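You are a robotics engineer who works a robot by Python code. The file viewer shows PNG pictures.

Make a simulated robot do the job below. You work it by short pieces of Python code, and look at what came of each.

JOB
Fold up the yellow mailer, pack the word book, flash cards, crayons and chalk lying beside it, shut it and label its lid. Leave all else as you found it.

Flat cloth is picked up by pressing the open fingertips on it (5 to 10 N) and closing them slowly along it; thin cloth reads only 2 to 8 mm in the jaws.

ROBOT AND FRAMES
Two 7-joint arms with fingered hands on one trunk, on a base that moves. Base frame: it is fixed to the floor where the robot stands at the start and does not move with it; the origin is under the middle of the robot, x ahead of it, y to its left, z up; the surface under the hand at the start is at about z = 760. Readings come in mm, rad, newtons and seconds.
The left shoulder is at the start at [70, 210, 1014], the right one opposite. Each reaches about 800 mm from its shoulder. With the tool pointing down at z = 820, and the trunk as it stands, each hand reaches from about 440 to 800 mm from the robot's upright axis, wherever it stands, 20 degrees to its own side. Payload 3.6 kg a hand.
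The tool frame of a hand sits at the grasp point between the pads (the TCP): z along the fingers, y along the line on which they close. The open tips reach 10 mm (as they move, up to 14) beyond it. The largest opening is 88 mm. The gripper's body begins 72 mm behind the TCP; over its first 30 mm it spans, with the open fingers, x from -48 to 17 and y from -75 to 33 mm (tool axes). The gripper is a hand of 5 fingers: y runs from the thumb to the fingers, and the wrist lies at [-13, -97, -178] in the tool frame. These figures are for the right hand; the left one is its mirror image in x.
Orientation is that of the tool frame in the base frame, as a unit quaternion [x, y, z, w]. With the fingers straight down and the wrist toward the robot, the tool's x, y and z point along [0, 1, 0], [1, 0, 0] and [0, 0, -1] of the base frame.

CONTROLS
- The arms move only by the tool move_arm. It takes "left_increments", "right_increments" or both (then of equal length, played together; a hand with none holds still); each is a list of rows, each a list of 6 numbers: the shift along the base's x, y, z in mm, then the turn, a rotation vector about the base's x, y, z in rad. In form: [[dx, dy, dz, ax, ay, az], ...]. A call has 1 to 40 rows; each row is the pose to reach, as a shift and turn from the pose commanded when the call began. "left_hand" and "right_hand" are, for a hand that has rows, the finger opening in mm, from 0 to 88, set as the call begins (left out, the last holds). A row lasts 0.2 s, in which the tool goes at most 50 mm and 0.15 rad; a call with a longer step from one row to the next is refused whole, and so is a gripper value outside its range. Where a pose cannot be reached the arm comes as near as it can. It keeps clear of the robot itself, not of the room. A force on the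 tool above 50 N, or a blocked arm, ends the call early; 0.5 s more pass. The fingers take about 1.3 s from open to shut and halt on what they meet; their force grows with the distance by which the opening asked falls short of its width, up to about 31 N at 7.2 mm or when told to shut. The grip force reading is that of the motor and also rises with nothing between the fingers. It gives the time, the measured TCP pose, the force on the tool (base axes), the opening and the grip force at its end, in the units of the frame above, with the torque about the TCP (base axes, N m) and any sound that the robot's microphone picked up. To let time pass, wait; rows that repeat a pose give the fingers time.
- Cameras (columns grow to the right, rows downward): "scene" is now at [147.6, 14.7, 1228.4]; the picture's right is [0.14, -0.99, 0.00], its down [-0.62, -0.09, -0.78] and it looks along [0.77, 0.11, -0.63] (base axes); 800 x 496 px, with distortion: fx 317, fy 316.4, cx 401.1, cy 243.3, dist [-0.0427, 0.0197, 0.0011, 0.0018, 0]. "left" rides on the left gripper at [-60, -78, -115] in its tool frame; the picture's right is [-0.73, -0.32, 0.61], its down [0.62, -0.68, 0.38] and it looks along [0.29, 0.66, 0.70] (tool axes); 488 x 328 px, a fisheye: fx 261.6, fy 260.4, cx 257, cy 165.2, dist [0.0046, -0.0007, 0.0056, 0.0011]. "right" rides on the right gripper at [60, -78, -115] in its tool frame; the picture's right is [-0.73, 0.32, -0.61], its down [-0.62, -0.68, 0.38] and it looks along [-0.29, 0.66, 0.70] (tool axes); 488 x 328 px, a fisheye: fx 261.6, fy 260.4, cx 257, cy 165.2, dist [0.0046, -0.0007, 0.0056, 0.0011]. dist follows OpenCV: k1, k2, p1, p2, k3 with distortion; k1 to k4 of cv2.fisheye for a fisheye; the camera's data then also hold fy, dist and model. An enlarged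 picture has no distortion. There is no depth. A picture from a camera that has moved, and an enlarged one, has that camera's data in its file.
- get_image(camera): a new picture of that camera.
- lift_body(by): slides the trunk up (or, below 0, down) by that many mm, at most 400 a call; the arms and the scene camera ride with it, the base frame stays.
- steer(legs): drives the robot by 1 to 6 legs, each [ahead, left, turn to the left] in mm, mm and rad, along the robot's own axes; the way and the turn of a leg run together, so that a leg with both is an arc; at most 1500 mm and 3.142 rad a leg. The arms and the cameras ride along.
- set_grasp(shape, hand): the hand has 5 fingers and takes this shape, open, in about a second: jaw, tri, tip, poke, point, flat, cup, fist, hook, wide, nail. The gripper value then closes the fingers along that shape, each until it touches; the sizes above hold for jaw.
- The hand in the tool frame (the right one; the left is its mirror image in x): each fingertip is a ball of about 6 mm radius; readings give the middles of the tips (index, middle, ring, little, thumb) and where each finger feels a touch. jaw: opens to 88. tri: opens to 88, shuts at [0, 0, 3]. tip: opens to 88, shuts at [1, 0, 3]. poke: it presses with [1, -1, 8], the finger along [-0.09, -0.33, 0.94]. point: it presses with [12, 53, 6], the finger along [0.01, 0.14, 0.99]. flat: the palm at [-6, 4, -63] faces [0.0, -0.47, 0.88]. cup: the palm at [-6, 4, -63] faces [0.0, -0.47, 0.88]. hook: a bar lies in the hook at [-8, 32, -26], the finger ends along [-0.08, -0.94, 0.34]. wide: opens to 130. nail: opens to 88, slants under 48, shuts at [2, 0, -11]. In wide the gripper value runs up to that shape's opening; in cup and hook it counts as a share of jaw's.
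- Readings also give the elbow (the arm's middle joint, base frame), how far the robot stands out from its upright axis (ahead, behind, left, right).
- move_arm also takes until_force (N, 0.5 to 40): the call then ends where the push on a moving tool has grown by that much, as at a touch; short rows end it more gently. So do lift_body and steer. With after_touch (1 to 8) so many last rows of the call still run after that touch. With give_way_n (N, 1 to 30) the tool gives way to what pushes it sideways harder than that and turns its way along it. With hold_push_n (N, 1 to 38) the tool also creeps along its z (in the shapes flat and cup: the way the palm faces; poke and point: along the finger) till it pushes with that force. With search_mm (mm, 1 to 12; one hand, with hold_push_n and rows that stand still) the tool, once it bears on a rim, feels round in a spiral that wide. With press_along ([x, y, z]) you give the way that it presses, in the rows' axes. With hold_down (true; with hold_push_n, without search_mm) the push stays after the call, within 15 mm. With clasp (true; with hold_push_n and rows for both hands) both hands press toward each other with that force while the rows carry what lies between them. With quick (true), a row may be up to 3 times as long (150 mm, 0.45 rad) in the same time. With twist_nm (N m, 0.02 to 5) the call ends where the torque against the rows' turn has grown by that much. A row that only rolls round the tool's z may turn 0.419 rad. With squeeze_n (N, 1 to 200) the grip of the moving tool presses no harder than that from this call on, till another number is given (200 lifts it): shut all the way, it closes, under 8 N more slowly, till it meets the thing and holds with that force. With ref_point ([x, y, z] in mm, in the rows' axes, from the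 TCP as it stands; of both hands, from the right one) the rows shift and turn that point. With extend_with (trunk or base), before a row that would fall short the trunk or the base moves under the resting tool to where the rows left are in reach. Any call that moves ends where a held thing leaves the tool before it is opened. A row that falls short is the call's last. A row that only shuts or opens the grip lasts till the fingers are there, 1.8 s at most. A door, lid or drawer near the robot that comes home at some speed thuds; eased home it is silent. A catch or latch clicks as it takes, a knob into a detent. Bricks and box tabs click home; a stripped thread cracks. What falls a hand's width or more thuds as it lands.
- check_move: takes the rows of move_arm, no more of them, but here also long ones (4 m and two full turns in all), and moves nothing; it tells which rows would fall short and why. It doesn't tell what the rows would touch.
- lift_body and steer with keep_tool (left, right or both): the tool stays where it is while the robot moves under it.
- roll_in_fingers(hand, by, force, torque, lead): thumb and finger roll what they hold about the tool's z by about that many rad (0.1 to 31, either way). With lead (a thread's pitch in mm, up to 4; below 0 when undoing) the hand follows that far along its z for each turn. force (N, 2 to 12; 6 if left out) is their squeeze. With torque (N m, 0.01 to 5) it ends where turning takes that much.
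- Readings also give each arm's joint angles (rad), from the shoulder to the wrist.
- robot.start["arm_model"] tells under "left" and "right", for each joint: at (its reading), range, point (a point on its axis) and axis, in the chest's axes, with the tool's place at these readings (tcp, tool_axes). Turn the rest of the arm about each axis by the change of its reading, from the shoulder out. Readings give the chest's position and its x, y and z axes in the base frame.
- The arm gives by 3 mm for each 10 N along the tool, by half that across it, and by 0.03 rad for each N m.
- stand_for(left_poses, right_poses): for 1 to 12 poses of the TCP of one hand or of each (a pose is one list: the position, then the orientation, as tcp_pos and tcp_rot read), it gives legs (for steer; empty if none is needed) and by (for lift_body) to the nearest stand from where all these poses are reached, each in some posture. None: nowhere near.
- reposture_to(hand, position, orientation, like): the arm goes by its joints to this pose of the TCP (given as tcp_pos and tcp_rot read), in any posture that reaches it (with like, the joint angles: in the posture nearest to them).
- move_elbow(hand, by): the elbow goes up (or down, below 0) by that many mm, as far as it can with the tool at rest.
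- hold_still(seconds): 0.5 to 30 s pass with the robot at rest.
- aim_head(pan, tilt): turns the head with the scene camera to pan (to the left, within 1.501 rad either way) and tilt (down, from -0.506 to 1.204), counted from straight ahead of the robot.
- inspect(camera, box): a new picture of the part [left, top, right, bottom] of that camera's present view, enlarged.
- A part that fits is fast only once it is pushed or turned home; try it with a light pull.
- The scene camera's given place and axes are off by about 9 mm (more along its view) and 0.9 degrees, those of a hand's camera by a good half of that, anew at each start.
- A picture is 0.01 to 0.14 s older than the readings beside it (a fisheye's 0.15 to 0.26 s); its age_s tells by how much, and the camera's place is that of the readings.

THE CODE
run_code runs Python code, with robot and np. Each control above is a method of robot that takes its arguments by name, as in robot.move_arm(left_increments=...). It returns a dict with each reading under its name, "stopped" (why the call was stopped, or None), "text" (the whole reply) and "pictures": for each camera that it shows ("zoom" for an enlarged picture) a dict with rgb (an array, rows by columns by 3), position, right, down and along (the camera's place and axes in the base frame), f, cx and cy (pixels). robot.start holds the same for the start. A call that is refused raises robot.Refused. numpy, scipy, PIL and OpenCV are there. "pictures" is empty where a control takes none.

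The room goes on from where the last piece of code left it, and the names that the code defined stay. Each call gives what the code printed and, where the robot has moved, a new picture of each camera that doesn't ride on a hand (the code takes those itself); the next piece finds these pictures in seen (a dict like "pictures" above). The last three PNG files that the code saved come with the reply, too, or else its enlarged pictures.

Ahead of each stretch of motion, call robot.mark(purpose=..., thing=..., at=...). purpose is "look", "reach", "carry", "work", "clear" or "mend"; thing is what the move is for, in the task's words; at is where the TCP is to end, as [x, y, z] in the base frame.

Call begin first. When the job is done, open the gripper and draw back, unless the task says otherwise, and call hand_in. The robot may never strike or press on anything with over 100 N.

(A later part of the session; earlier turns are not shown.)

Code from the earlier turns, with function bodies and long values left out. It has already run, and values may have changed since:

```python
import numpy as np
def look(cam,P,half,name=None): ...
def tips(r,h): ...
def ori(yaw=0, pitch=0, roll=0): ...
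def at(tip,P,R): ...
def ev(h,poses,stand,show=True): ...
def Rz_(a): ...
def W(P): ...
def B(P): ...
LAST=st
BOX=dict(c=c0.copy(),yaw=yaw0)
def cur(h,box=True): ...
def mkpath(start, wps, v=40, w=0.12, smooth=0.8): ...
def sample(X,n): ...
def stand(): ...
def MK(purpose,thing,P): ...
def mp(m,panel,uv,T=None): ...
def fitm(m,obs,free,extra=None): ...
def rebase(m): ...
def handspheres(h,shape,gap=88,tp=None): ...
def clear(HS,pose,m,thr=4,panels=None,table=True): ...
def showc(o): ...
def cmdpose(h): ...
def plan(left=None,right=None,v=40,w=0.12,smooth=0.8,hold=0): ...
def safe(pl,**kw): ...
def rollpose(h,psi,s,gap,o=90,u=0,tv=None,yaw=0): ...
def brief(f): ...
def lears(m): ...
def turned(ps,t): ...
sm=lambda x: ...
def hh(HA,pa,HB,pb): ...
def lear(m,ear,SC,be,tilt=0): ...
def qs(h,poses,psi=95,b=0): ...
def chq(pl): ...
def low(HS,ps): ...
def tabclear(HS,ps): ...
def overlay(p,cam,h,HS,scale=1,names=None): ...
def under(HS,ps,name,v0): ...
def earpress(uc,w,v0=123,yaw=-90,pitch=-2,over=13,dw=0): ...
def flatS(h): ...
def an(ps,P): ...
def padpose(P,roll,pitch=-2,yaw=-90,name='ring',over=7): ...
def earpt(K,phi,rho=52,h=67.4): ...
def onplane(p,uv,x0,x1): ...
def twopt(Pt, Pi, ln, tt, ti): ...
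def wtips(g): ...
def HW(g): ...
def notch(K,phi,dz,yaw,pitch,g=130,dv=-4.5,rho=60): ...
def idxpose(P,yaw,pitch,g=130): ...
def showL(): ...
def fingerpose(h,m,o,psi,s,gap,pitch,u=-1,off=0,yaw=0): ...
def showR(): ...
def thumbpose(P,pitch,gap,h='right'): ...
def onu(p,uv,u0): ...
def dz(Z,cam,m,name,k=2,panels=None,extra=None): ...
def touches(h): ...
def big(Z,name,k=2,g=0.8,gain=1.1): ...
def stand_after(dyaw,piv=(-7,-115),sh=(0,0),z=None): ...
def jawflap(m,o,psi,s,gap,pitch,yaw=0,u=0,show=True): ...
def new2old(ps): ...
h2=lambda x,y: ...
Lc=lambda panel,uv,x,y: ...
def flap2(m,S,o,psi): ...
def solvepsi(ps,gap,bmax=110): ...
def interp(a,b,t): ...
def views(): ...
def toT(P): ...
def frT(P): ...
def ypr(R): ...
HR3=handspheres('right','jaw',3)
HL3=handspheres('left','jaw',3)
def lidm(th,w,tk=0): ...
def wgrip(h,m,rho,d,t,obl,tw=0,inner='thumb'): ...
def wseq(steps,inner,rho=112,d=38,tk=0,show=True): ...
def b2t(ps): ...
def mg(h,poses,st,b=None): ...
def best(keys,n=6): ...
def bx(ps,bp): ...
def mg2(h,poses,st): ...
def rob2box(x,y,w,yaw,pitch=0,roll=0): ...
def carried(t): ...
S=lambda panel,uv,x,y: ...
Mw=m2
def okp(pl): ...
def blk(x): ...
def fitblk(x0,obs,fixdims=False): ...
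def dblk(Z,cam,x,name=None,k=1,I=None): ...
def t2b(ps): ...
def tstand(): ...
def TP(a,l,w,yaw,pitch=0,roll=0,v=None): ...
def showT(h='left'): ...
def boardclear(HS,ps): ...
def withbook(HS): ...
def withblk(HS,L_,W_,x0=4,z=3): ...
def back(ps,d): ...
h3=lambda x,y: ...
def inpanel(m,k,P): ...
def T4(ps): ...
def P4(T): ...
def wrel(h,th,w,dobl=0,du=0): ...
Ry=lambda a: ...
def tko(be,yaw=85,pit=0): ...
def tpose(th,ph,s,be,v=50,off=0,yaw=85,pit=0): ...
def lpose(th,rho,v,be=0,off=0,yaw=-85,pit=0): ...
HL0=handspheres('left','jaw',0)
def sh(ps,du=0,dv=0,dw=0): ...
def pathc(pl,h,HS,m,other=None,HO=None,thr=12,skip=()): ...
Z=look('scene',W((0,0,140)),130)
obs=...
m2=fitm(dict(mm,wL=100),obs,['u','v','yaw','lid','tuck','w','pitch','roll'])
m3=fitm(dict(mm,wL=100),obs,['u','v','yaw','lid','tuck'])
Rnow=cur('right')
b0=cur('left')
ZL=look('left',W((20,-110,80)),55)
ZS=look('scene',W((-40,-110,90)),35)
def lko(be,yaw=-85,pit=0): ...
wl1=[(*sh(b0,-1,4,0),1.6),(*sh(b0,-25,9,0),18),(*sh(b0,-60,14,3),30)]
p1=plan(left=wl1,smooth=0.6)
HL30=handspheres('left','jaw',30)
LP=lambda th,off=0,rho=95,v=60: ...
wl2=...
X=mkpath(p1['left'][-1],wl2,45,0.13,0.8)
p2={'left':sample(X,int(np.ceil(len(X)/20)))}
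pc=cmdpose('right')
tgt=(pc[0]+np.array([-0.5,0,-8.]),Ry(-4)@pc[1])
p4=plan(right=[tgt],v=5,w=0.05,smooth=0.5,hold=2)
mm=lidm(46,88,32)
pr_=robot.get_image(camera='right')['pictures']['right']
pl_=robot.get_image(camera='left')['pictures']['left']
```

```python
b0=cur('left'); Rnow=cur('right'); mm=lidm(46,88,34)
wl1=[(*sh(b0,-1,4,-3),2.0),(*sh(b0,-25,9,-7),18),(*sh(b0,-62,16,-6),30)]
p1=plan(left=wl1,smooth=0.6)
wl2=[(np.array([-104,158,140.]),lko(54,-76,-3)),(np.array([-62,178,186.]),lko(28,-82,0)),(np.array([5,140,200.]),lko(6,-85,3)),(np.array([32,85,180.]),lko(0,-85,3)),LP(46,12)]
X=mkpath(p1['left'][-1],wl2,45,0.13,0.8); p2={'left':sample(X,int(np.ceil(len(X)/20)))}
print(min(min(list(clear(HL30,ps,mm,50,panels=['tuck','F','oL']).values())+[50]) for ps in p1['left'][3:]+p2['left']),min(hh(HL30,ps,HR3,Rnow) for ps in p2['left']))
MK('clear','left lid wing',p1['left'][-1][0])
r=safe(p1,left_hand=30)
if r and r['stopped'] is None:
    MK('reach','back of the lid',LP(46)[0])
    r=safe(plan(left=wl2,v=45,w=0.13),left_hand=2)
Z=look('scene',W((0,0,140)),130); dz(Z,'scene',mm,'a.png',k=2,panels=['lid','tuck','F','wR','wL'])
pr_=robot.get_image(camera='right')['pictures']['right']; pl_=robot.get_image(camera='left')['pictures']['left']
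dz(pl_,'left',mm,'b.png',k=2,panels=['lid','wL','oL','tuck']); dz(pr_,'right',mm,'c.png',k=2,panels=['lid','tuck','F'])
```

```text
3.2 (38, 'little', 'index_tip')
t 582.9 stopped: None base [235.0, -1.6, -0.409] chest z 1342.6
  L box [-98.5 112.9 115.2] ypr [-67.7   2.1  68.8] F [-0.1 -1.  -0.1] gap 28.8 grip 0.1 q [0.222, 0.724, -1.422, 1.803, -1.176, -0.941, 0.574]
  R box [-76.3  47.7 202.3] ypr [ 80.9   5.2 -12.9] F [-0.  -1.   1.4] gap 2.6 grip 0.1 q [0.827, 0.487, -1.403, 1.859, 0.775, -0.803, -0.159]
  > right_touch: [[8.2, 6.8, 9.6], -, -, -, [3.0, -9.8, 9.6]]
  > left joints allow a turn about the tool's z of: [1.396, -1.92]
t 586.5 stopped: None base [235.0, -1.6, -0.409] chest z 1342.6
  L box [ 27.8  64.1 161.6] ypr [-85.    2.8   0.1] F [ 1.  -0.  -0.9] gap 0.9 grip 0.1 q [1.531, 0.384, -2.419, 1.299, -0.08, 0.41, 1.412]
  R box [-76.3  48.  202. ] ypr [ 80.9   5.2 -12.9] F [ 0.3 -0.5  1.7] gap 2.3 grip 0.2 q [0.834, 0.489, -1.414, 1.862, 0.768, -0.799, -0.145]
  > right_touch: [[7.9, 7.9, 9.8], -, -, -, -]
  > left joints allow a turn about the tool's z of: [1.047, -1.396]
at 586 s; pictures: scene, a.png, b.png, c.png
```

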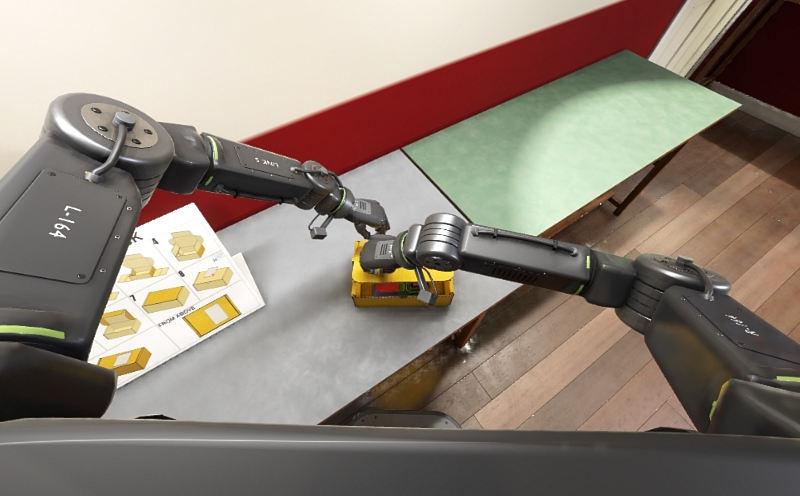

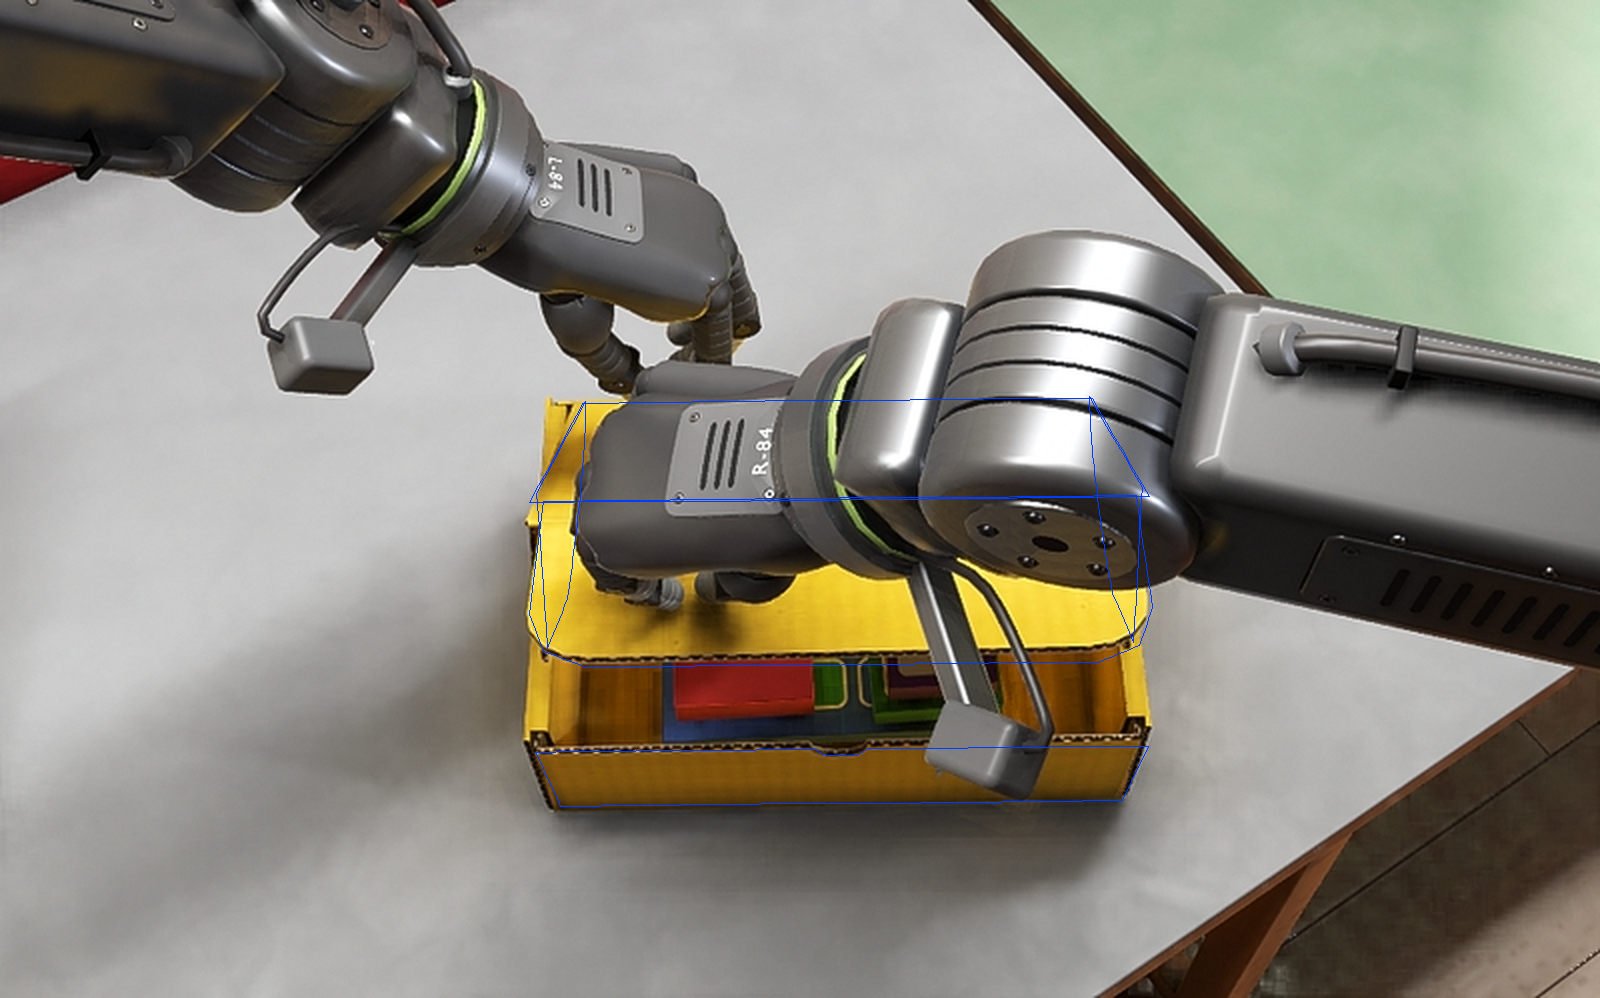

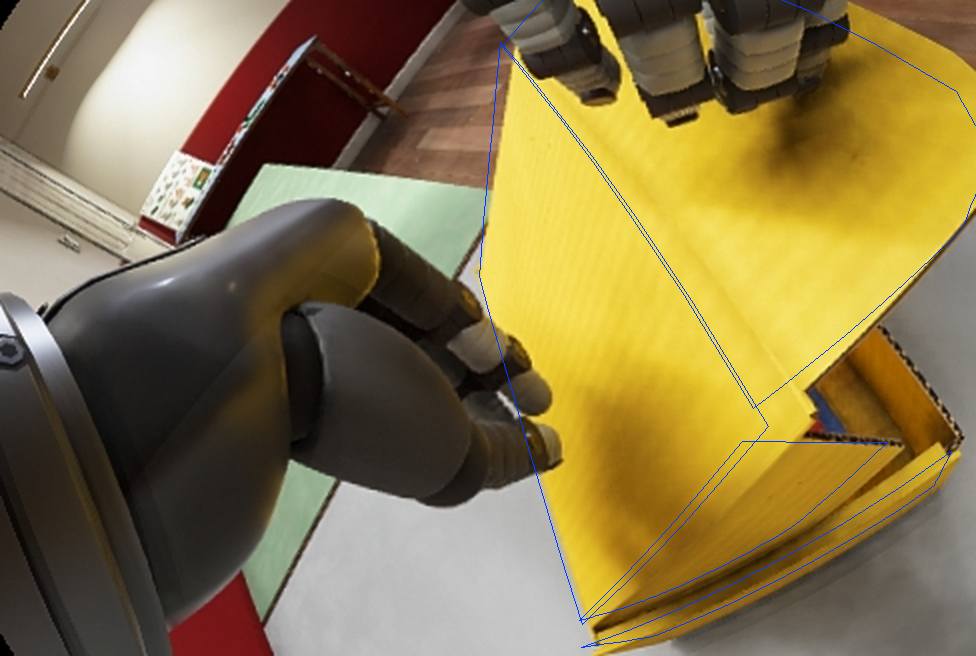

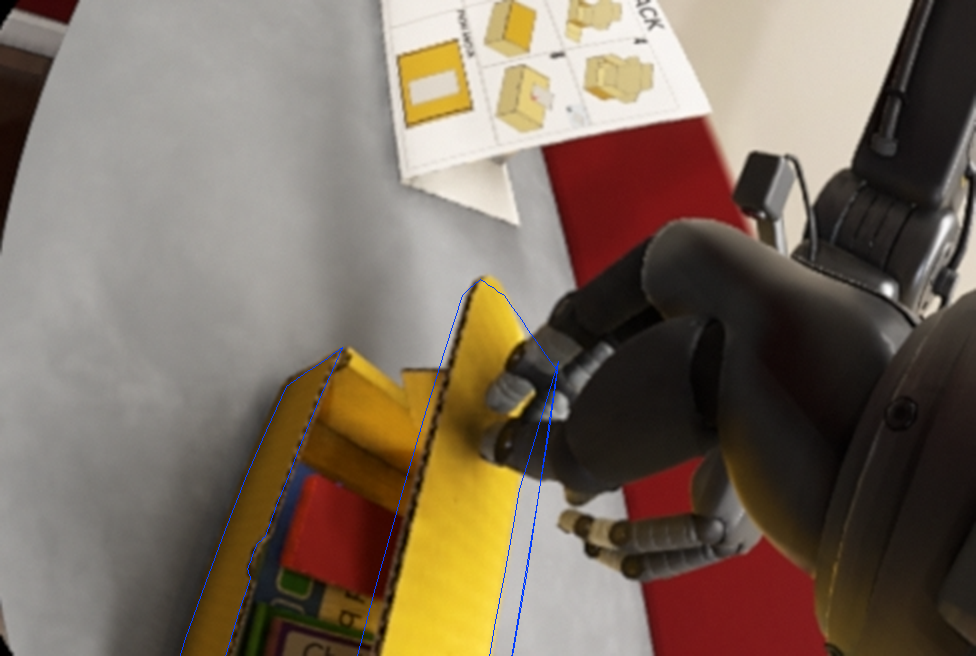

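```python
obs=[('scene',Z,'lid',(301.5,107.5,-2),h2(527,523)),
('scene',Z,'tuck',(371.5,83,-1.5),h2(582,662)),('scene',Z,'tuck',(371.5,-83,-1.5),h2(1094,655)),
('scene',Z,'F',(-151.5,-116,-1.5),h2(1145,745)),('scene',Z,'F',(-151.5,116,-1.5),h2(536,749)),('scene',Z,'base',(-78,-118,-3),h2(1126,800)),('scene',Z,'base',(-78,118,-3),h2(554,808)),
('scene',Z,'oL',(78,194,-3),h2(548,399)),
('left',pl_,'lid',(301.5,107.5,-2),h2(815,412)),('left',pl_,'wL',(272.5,173.5,-1.5),h2(901,442)),('left',pl_,'lid',(301.5,-107.5,-3),h2(514,48)),('left',pl_,'lid',(151.7,-107.5,-3),h2(478,275)),
('right',pr_,'tuck',(365,97,-2),h2(485,278)),('right',pr_,'wL',(272.5,173.5,0),h2(403,369)),('right',pr_,'F',(-151.5,116,-1.5),h2(343,349))]
m2=fitm(dict(mm),obs,['u','v','yaw','lid','tuck','w'])
print(np.round(inpanel(m2,'tuck',[B(x) for x in tips(LAST,'right')])-[301.5,0,-3],1).tolist())
print(np.round(inpanel(m2,'lid',[B(x) for x in tips(LAST,'left')])-[151.7,0,-3],1).tolist())
print(LAST['right_fingertips'],LAST['left_fingertips'])
dz(Z,'scene',m2,'a.png',k=2,panels=['lid','tuck','F','wR','wL'])
dz(pl_,'left',m2,'b.png',k=2,panels=['lid','wL','oL','tuck']); dz(pr_,'right',m2,'c.png',k=2,panels=['lid','tuck','F','wL'])
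```

```text
{'u': 1.3, 'v': 0.6, 'yaw': 0.2, 'lid': 50.1, 'tuck': 18.7, 'w': 3.5} res mm [ 1.   0.4 -0.3  0.9  1.9  0.9  0.6  0.2 -0.7  1.7 -0.2  2.   0.5  1.8  1.3 -1.8 -2.6  1.8 -1.6  2.4  0.1 -0.9 -3.4  2.9  1.  -3.4 -0.1  1.2 -1.2 -1.3]
[[48.2, 55.2, -6.4], [37.2, 53.3, -14.8], [26.5, 52.3, -25.0], [22.5, 50.4, -41.4], [47.4, 39.7, -9.1]]
[[93.3, 56.2, -26.3], [83.2, 57.1, -36.1], [74.5, 57.5, -47.1], [71.6, 57.9, -62.2], [91.0, 71.2, -28.2]]
[[5.2, 6.6, 3.6], [-8.7, 7.0, 2.9], [-23.2, 8.4, 0.5], [-35.9, 9.1, -10.8], [0.7, -8.2, 1.0]] [[-4.7, 6.6, 3.6], [9.3, 7.0, 2.6], [23.0, 7.9, -0.3], [34.9, 8.9, -10.0], [-0.5, -8.0, 2.9]]
at 586 s; pictures: a.png, b.png, c.png
```

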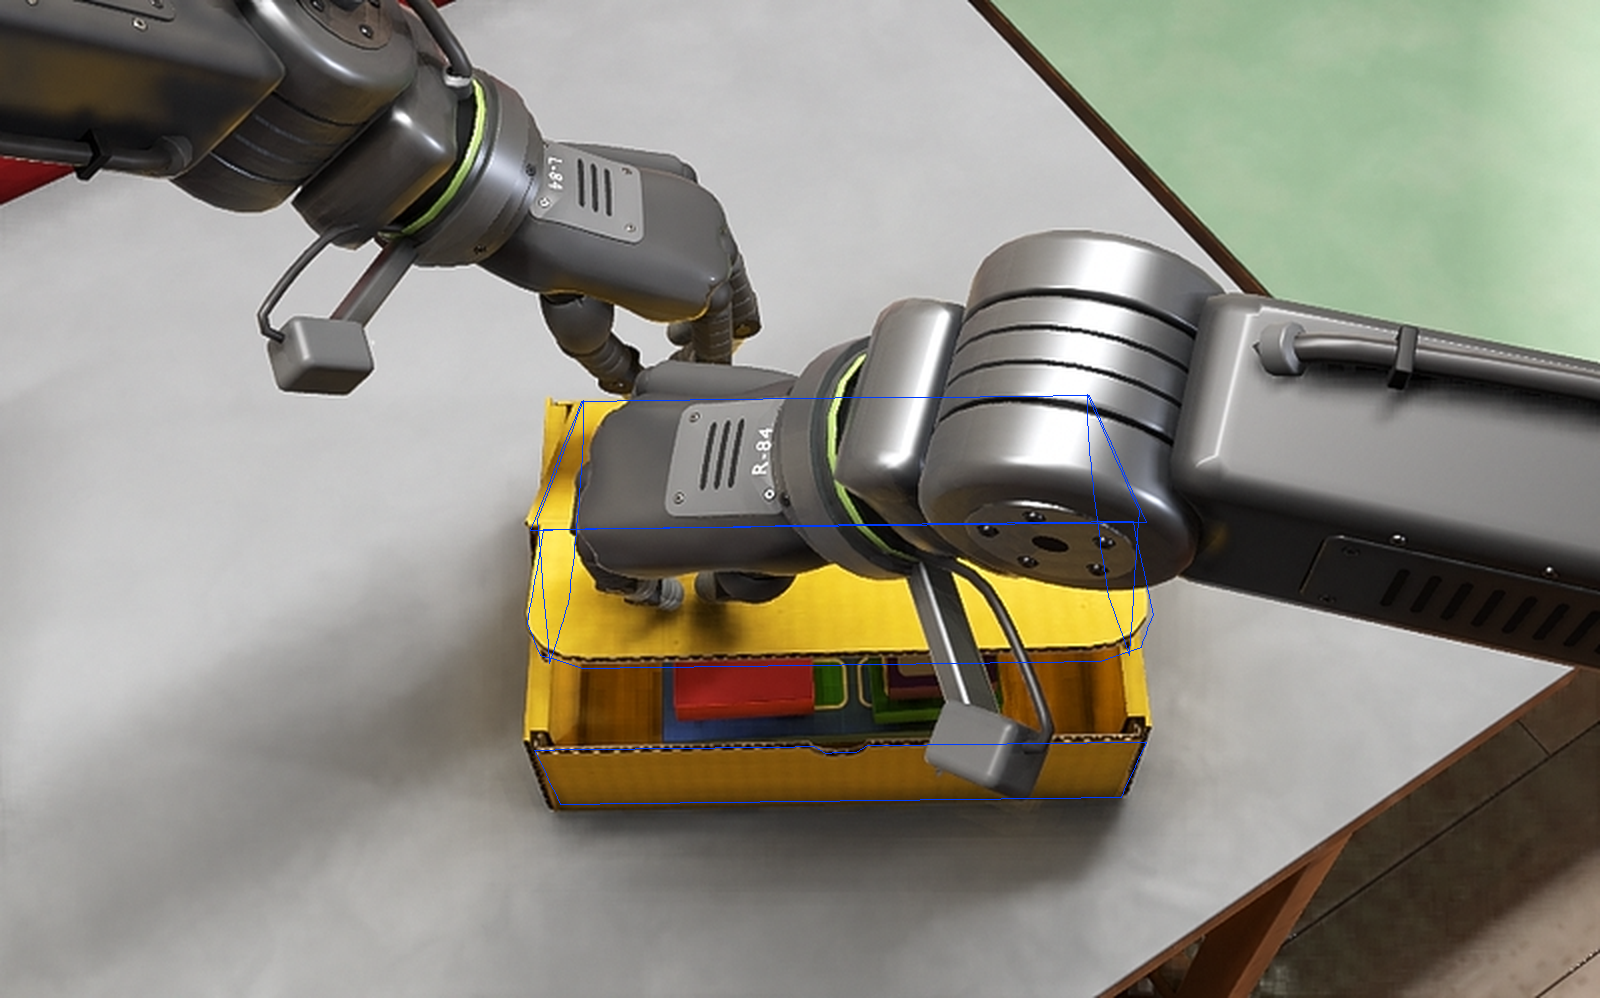

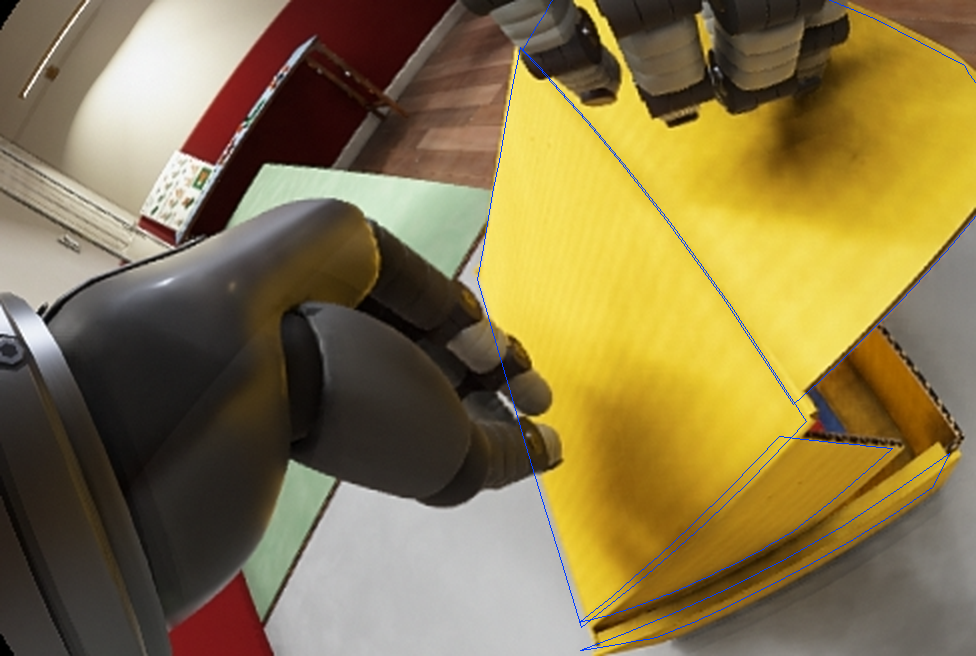

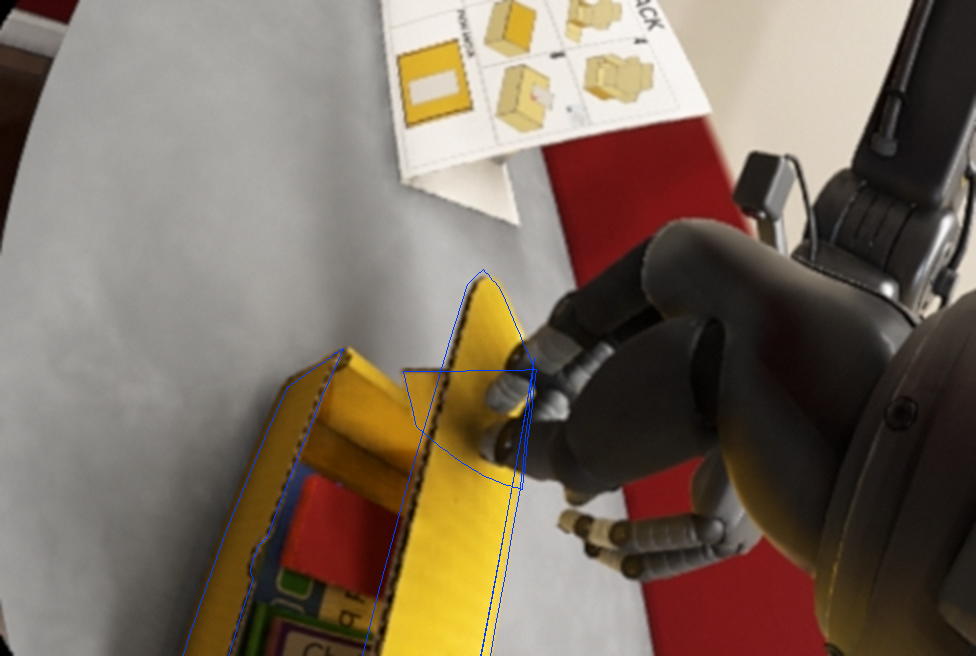

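```python
Mw.update(u=1.3,v=0.6,yaw=0.2,lid=50,tuck=18.7,w=3.5); rebase(Mw)
IDX={'right':np.array([5.2,6.6,3.5]),'left':np.array([-5,6.6,3.5])}
print(np.round(tpose(50,18.7,48.2,13,55,0.4,81,3)[0],1),np.round(cur('right')[0],1),ypr(tpose(50,18.7,48.2,13,55,0.4,81,3)[1]))
s5=[(49.5,30,47.5,18),(49,43,47,26),(48.5,58,46.5,36)]
w5=[tpose(*s,55,-1.5,81,3) for s in s5]
p5=plan(right=w5,left=[LP(49,5)],v=9,w=0.07,smooth=0.6,hold=2)
pathc(p5,'right',HR3,lidm(48.5,88,58),None,HL3,3)
MK('work','tuck flap of the lid',w5[-1][0])
r=safe(p5)
mm=lidm(49,88,56)
Z=look('scene',W((0,0,140)),130); dz(Z,'scene',mm,'a.png',k=2,panels=['lid','tuck','F','wR','wL'])
pr_=robot.get_image(camera='right')['pictures']['right']; pl_=robot.get_image(camera='left')['pictures']['left']
dz(pl_,'left',mm,'b.png',k=2,panels=['lid','wL','oL','tuck']); dz(pr_,'right',mm,'c.png',k=2,panels=['lid','tuck','F'])
```

```text
{'c': array([ 698.01, -194.58,  761.8 ]), 'yaw': np.float64(-0.38364277173785843)} stand [-492.7    5.    -1.8  580.8]
[-77.3  47.5 202.1] [-77.5  47.6 202. ] [ 81.   5. -13.]
0 [-78.  48. 201.] [ 81.   5. -14.] (49, 'little', 'palm') 
1 [-80.  48. 195.] [ 81.   6. -17.] (52, 'little', 'palm') 
2 [-81.  47. 190.] [ 80.   6. -20.] (54, 'little', 'palm') 
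3 [-81.  47. 186.] [ 80.   7. -24.] (54, 'little_tip', 'palm') 
4 [-82.  47. 182.] [ 80.   8. -28.] (53, 'little_tip', 'palm') 
5 [-81.  47. 178.] [ 79.   9. -32.] (53, 'little_tip', 'palm') thumb_tip/tuck:1.9 index_tip/tuck:2.5
6 [-81.  47. 174.] [ 79.   9. -35.] (54, 'little_tip', 'palm') thumb_tip/tuck:-1.5 index_tip/tuck:-1
7 [-81.  47. 174.] [ 79.   9. -35.] (54, 'little_tip', 'palm') thumb_tip/tuck:-2.2 index_tip/tuck:-1.7 middle_tip/tuck:2.8
8 [-81.  47. 174.] [ 79.   9. -35.] (54, 'little_tip', 'palm') thumb_tip/tuck:-2.2 index_tip/tuck:-1.7 middle_tip/tuck:2.8
9 [-81.  47. 174.] [ 79.   9. -35.] (54, 'little_tip', 'palm') thumb_tip/tuck:-2.2 index_tip/tuck:-1.7 middle_tip/tuck:2.8
t 588.5 stopped: None base [235.0, -1.6, -0.409] chest z 1340.3
  L box [ 18.3  66.5 152.2] ypr [-85.3   3.4   0. ] F [-0.  -0.4  0. ] gap 0.9 grip 0.1 q [1.492, 0.421, -2.377, 1.314, -0.15, 0.398, 1.433]
  R box [-82.   46.8 173.6] ypr [ 79.    9.2 -35.7] F [-0.1 -1.1  1.8] gap 4.1 grip 0.0 q [0.56, 0.499, -1.374, 1.915, 0.072, -0.7, -0.068]
  > left_mean force: [0.04, -0.09, -0.05]
  > right_mean force: [0.02, -0.97, 1.75]
  > right_touch: [[8.6, 6.9, 9.1], -, -, -, -]
  > left joints allow a turn about the tool's z of: [1.047, -3.491]
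  > right joints allow a turn about the tool's z of: [1.222, -2.793]
at 589 s; pictures: scene, a.png, b.png, c.png
```

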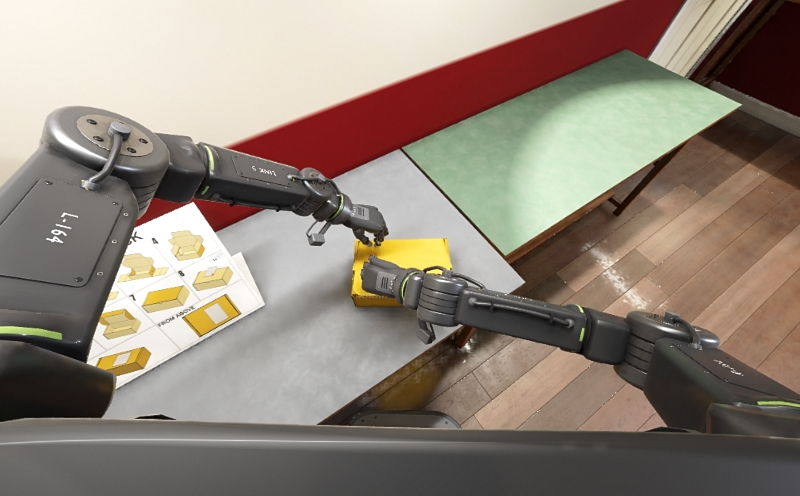

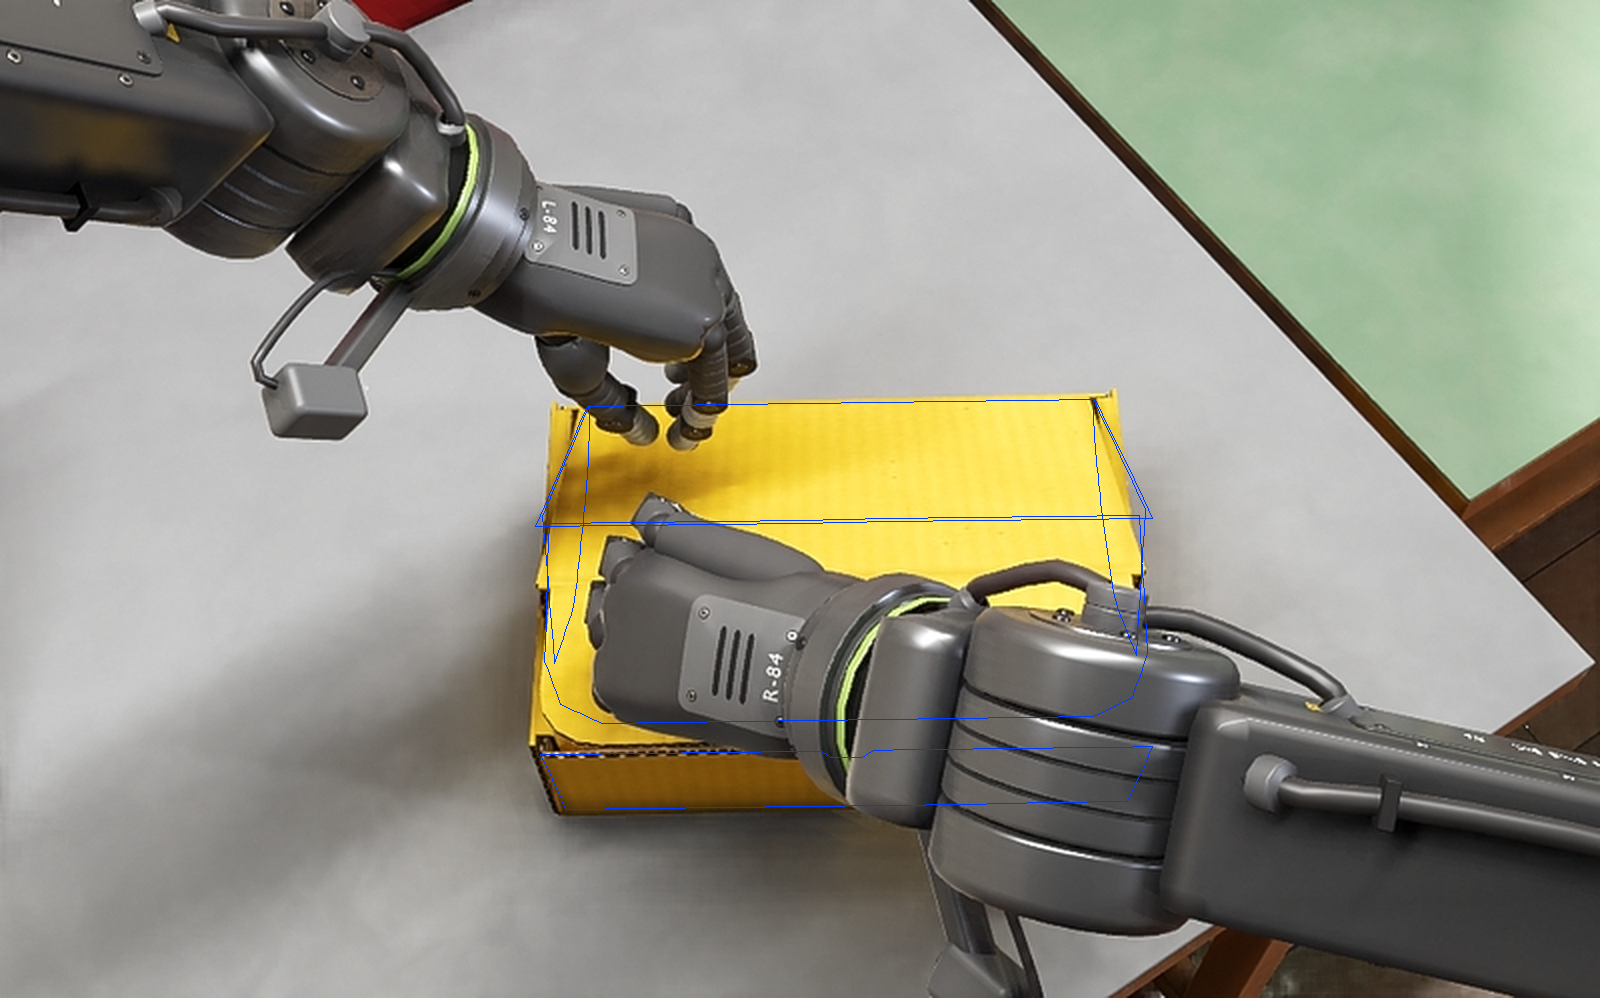

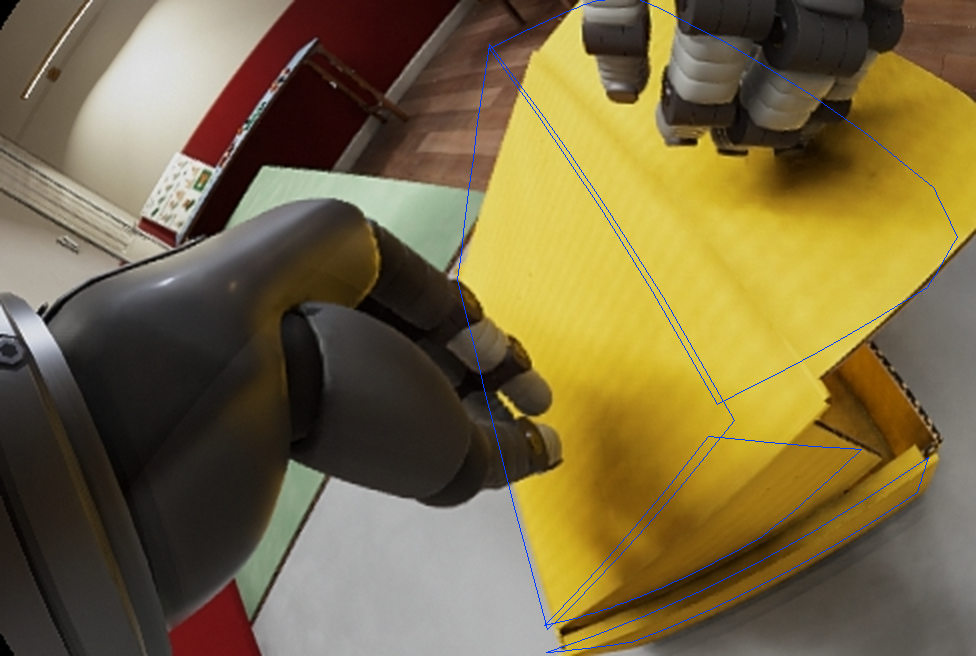

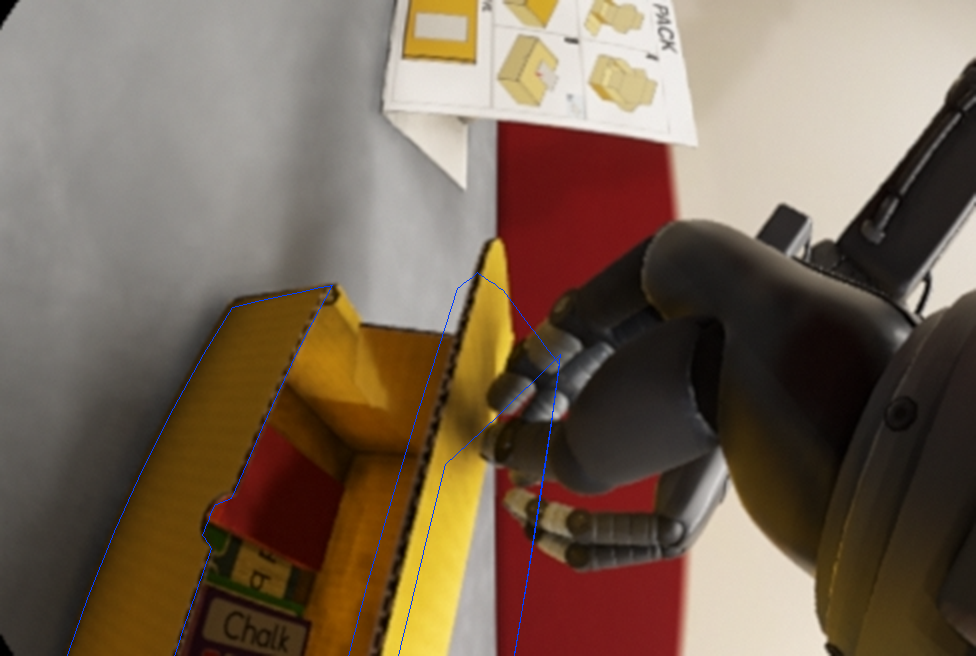

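```python
obs=[('scene',Z,'lid',(301.5,107.5,-2),h2(537,588)),('scene',Z,'lid',(301.5,-107.5,-2),h2(1145,575)),
('scene',Z,'tuck',(371.5,83,-1.5),h2(588,744)),
('scene',Z,'F',(-151.5,116,-1.5),h2(540,753)),('scene',Z,'base',(-78,118,-3),h2(560,812)),
('scene',Z,'oL',(78,194,-3),h2(553,404)),('scene',Z,'oR',(78,-194,-3),h2(1115,390)),
('left',pl_,'lid',(301.5,107.5,-2),h2(829,402)),('left',pl_,'lid',(301.5,-107.5,-3),h2(534,51)),('left',pl_,'lid',(151.7,-107.5,-3),h2(456,282)),
('right',pr_,'tuck',(365,97,-2),h2(494,241)),('right',pr_,'wL',(272.5,173.5,0),h2(361,325)),('right',pr_,'F',(-151.5,116,-1.5),h2(333,287))]
m2=fitm(lidm(60,88,18),obs,['u','v','yaw','lid','tuck','w'])
print(np.round(inpanel(m2,'tuck',[B(x) for x in tips(LAST,'right')])-[301.5,0,-3],1).tolist())
print(np.round(inpanel(m2,'lid',[B(x) for x in tips(LAST,'left')])-[151.7,0,-3],1).tolist())
print(LAST['right_fingertips'])
dz(Z,'scene',m2,'a.png',k=2,panels=['lid','tuck','F','wR','wL'])
ZR=look('right',W(B(tips(LAST,'right')[1])),60); big(ZR,'b.png',2,0.7); dz(pr_,'right',m2,'c.png',k=2,panels=['lid','tuck','F','wL'])
```

```text
{'u': 1.1, 'v': 1.3, 'yaw': 0.2, 'lid': 58.7, 'tuck': 17.9, 'w': 2.8} res mm [ 0.1 -0.9  0.   0.4  1.   1.2 -1.   1.5 -0.6  1.7  0.3 -2.2  2.3  0.  -2.   2.5 -0.8  1.6 -2.2 -0.1  1.2 -2.2 -1.4  0.6 -1.1 -2.1]
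[[35.5, 53.7, -5.7], [26.5, 51.4, -16.2], [19.0, 50.4, -28.8], [19.4, 48.6, -45.7], [35.0, 37.8, -8.1]]
[[91.5, 58.0, -27.9], [80.1, 58.8, -36.0], [69.9, 59.1, -45.7], [64.8, 59.6, -60.2], [88.8, 72.9, -29.4]]
[[5.3, 7.1, 2.9], [-8.7, 7.0, 2.9], [-23.2, 8.4, 0.5], [-35.9, 9.1, -10.8], [0.7, -8.2, 1.0]]
at 589 s; pictures: a.png, b.png, c.png
```

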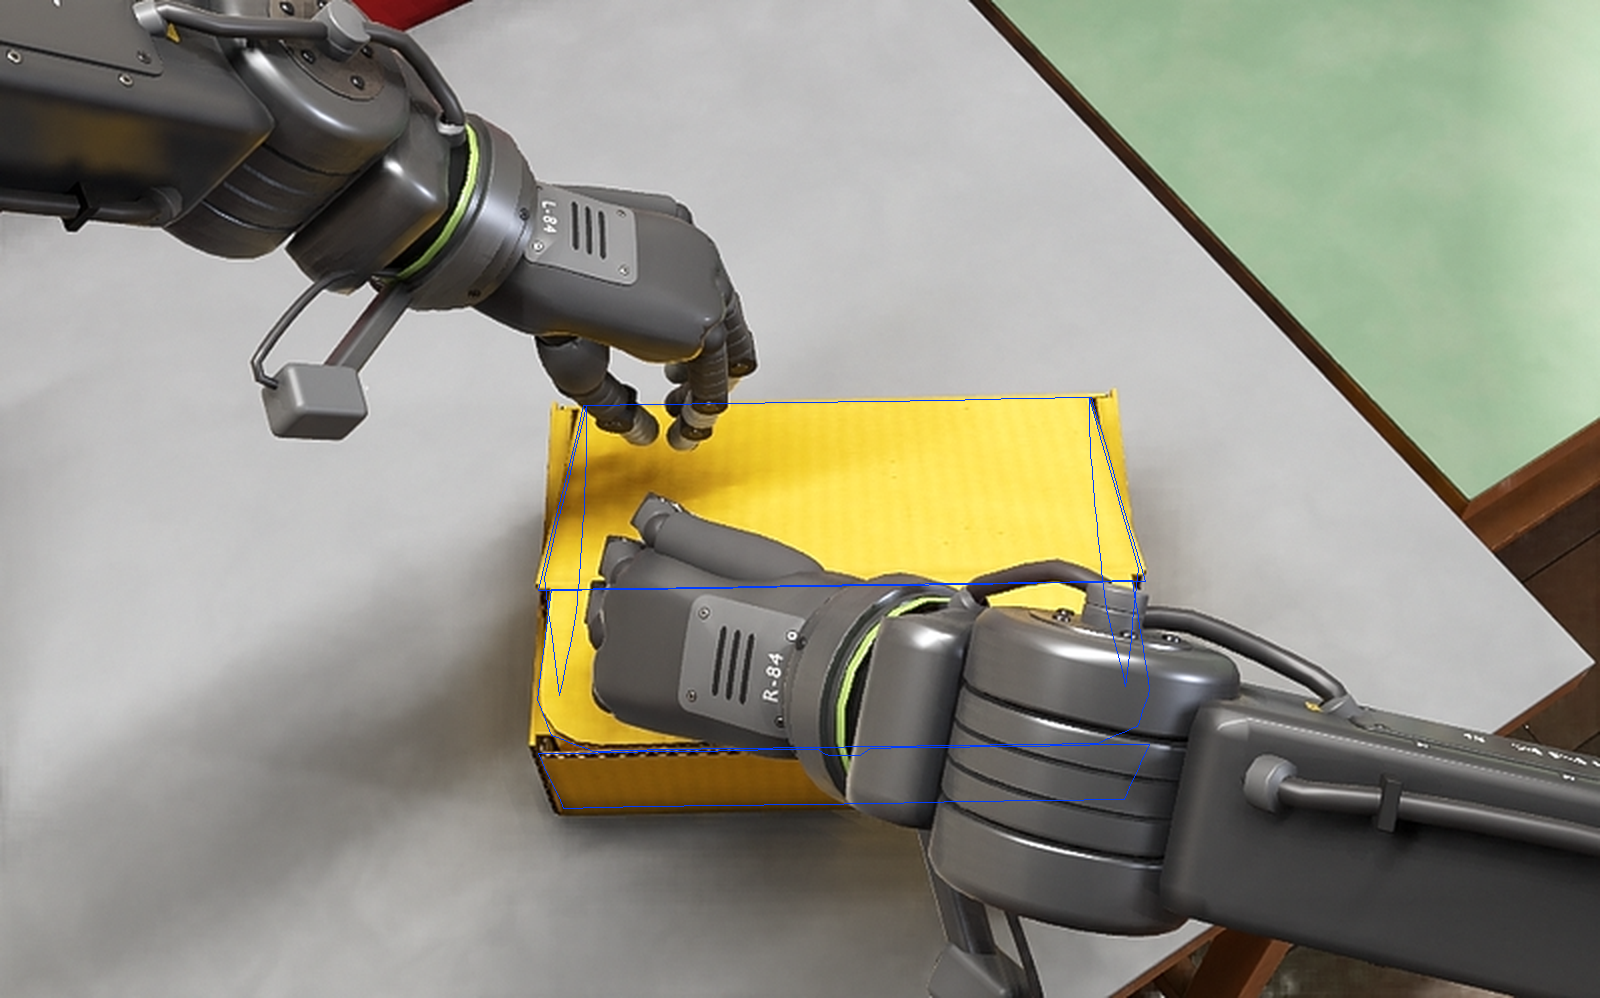

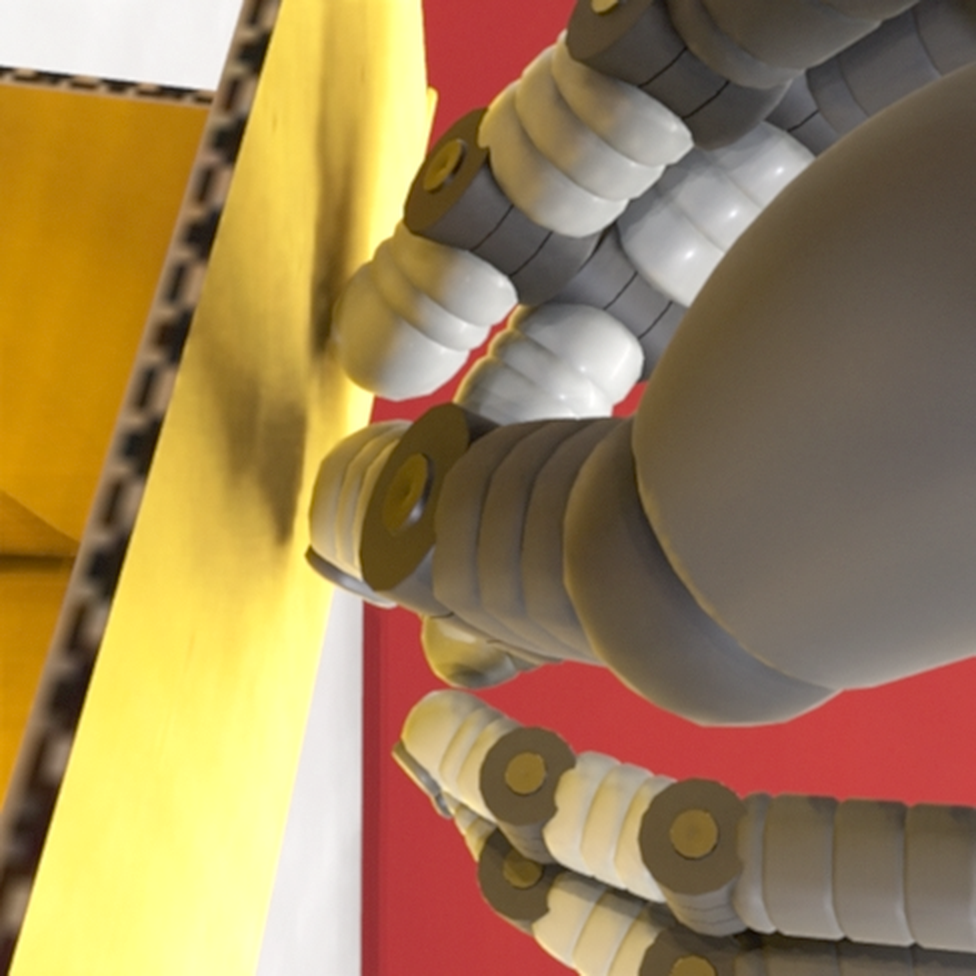

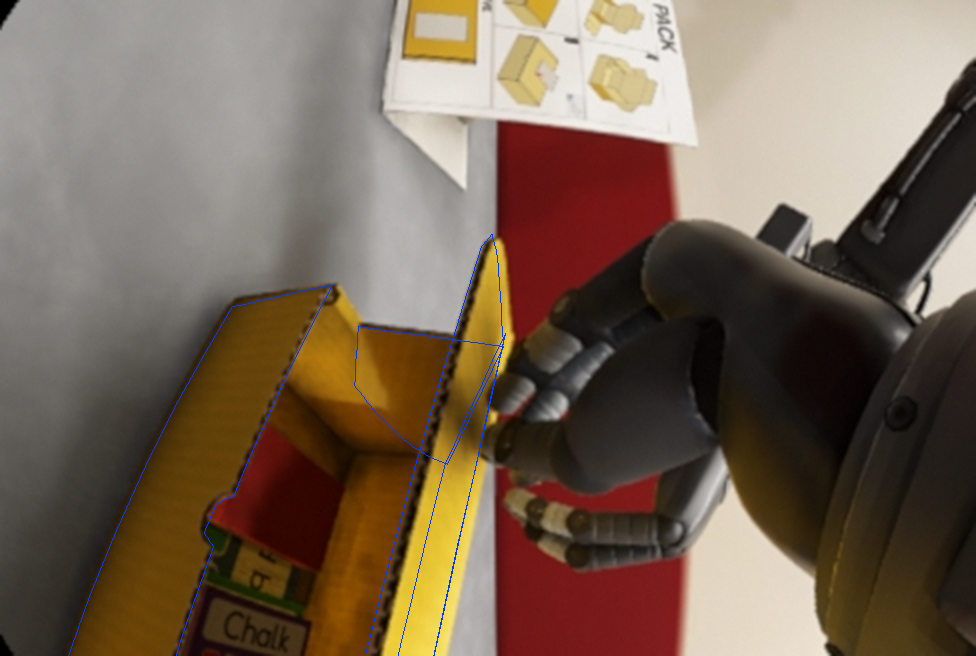

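```python
Mw.update(u=1.1,v=1.3,yaw=0.2,lid=58.7,tuck=18,w=3); rebase(Mw)
MID=np.array([-8.7,7,2.9]); EDGE=np.array([-0.6,7,5.8])
def mpose(th,ph,s,be,v=54,off=0,yaw=78,pit=2,tip=MID,rad=6.2):
    P=mp(lidm(th,88,ph),'tuck',[(301.5+s,v,-3-rad-off)])[0]; return at(tip,P,tko(be,yaw,pit))
def epose(th,ph,be,v=54,yaw=78,pit=2,s=70): return mpose(th,ph,s,be,v,0,yaw,pit,EDGE,0)
def rtips(ps,m,tp=None):
    tp=np.array(LAST['right_fingertips']) if tp is None else tp
    Y=inpanel(m,'tuck',ps[0]+tp@ps[1].T)-[301.5,0,-3]; return np.round(Y[:,[0,2]],1).tolist()
wR=[mpose(57.5,18,50,31,54,0,78,2,IDX['right']),mpose(56.5,17.5,74,24,54,0,78,2,IDX['right']),mpose(56.5,17.5,69.5,21)]
for w_,m in zip(wR,(lidm(57.5,88,18),lidm(56.5,88,17.5),lidm(56.5,88,17.5))): print(np.round(w_[0]),ypr(w_[1]),rtips(w_,m))
BK=at(IDX['left'],(78+6.3+2,56,64),lko(-10,-85,3))
wL=[(np.array([62,64,138.]),lko(-4,-85,3)),(np.array([102,62,98.]),lko(-9,-85,3)),sh(BK,8,0,4),BK]
p6=plan(left=wL,right=wR,v=22,w=0.08,smooth=0.6,hold=1)
pathc(p6,'left',HL3,lidm(50,88,18),None,HR3,15); chq(p6)
SQ=[(56,24,23),(54.5,36,30),(53,48,39),(51,62,49),(49,76,57),(47.5,90,62),(46,104,62)]
for th,ph,be in SQ:
    a=epose(th,ph,be); m=lidm(th,88,ph); print((th,ph),'lam',be-(th+ph-90),np.round(a[0]),rtips(a,m),showc(clear(HR3,a,m,12,panels=['F','wL','lid'])))
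ev('right',[epose(*s) for s in SQ],stand()); ev('left',[BK],stand());
```

```text
{'c': array([ 699.52, -193.79,  761.8 ]), 'yaw': np.float64(-0.38015211323386977)} stand [-494.8    4.7   -2.   578.5]
[-95.  46. 182.] [ 76.   9. -30.] [[50.4, -6.6], [40.8, -16.4], [32.4, -28.4], [31.7, -45.2], [50.5, -8.5]]
[-116.   46.  191.] [ 77.   7. -23.] [[74.4, -6.7], [63.9, -15.4], [54.4, -26.6], [52.1, -43.3], [74.3, -8.6]]
[-124.   49.  185.] [ 77.   7. -21.] [[80.4, 2.0], [69.5, -6.2], [59.4, -16.8], [56.2, -33.4], [80.2, 0.1]]
0 [ 21.  65. 151.] [-85.   3.  -0.] (60, 'palm', 'little_tip') index_tip/lid:8.3 thumb_tip/lid:9.5 index/lid:13.6
1 [ 36.  65. 146.] [-85.   3.  -2.] (76, 'cam', 'little') index_tip/lid:14.6
2 [ 55.  64. 140.] [-85.   3.  -3.] (86, 'cam', 'little') 
3 [ 71.  64. 129.] [-85.   3.  -5.] (98, 'cam', 'little') 
4 [ 85.  63. 115.] [-85.   2.  -7.] (113, 'cam', 'little') 
5 [ 98.  62. 100.] [-85.   2.  -9.] (130, 'cam', 'little') 
6 [100.  63.  82.] [-85.   2. -10.] (138, 'cam', 'little') index_tip/K:11.1 index_tip/lid:11.1 thumb_tip/K:13.9 thumb_tip/lid:13.9
7 [94. 63. 68.] [-85.   2. -10.] (137, 'cam', 'little') index_tip/K:4.6 index/K:6 index/lid:6.5 thumb_tip/K:7.5
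8 [91. 63. 66.] [-85.   2. -10.] (135, 'cam', 'little') index_tip/K:2 index/K:3.4 index/lid:4.8 thumb_tip/K:4.9
9 [91. 63. 66.] [-85.   2. -10.] (135, 'cam', 'little') index_tip/K:2 index/K:3.4 index/lid:4.8 thumb_tip/K:4.9
left hand would fall short: row 5, 6, 7, 8, 9, 10 (row 5: the arm is stretched; short by 5.0 mm and 0.0 rad; the last pose is in reach with the trunk moved by -100.0 mm; with extend_with the robot looks for a place from which the rows are in reach)
(56, 24) lam 33 [-121.   47.  178.] [[76.4, 0.7], [64.9, -6.7], [54.1, -16.6], [49.8, -32.9], [76.1, -1.2]] 
(54.5, 36) lam 29.5 [-120.   47.  168.] [[76.5, 0.3], [64.5, -6.4], [53.1, -15.6], [47.8, -31.6], [76.0, -1.5]] 
(53, 48) lam 28 [-117.   47.  158.] [[76.5, 0.1], [64.4, -6.3], [52.7, -15.2], [47.0, -31.0], [75.9, -1.7]] 
(51, 62) lam 26 [-111.   47.  147.] [[76.5, -0.1], [64.2, -6.1], [52.2, -14.6], [45.9, -30.2], [75.9, -1.9]] 
(49, 76) lam 22 [-101.   47.  137.] [[76.4, -0.5], [63.8, -5.6], [51.3, -13.3], [43.9, -28.5], [75.7, -2.3]] 
(47.5, 90) lam 14.5 [-88.  47. 128.] [[76.3, -1.4], [63.1, -4.8], [49.7, -10.7], [40.4, -24.8], [75.4, -3.0]] 
(46, 104) lam 2 [-74.  47. 121.] [[75.9, -2.7], [62.2, -3.2], [47.8, -6.1], [35.7, -17.8], [74.6, -4.1]] 
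    [-121.   47.  178.] | - m0.51 psi 41 [-6..128] | + m0.07 psi 20 [-6..45]
    [-120.   47.  168.] | - m0.53 psi 14 [-9..126] | + m0.01 psi -9 []
    [-117.   47.  158.] | - m0.57 psi 2 [-12..122] | + m0.12 psi 101 [63..122]
    [-111.   47.  147.] | - m0.65 psi 9 [-15..117] | + m0.36 psi 72 [-15..117]
    [-101.   47.  137.] | - m0.76 psi 23 [-18..113] | + m0.58 psi 68 [-18..113]
    [-88.  47. 128.] | - m0.83 psi 45 [-15..113] | + m0.62 psi 63 [-15..113]
    [-74.  47. 121.] | - m0.82 psi 50 [-12..117] | + m0.67 psi 65 [-12..117]
    [91. 63. 66.] out of reach
at 589 s; pictures: scene
```

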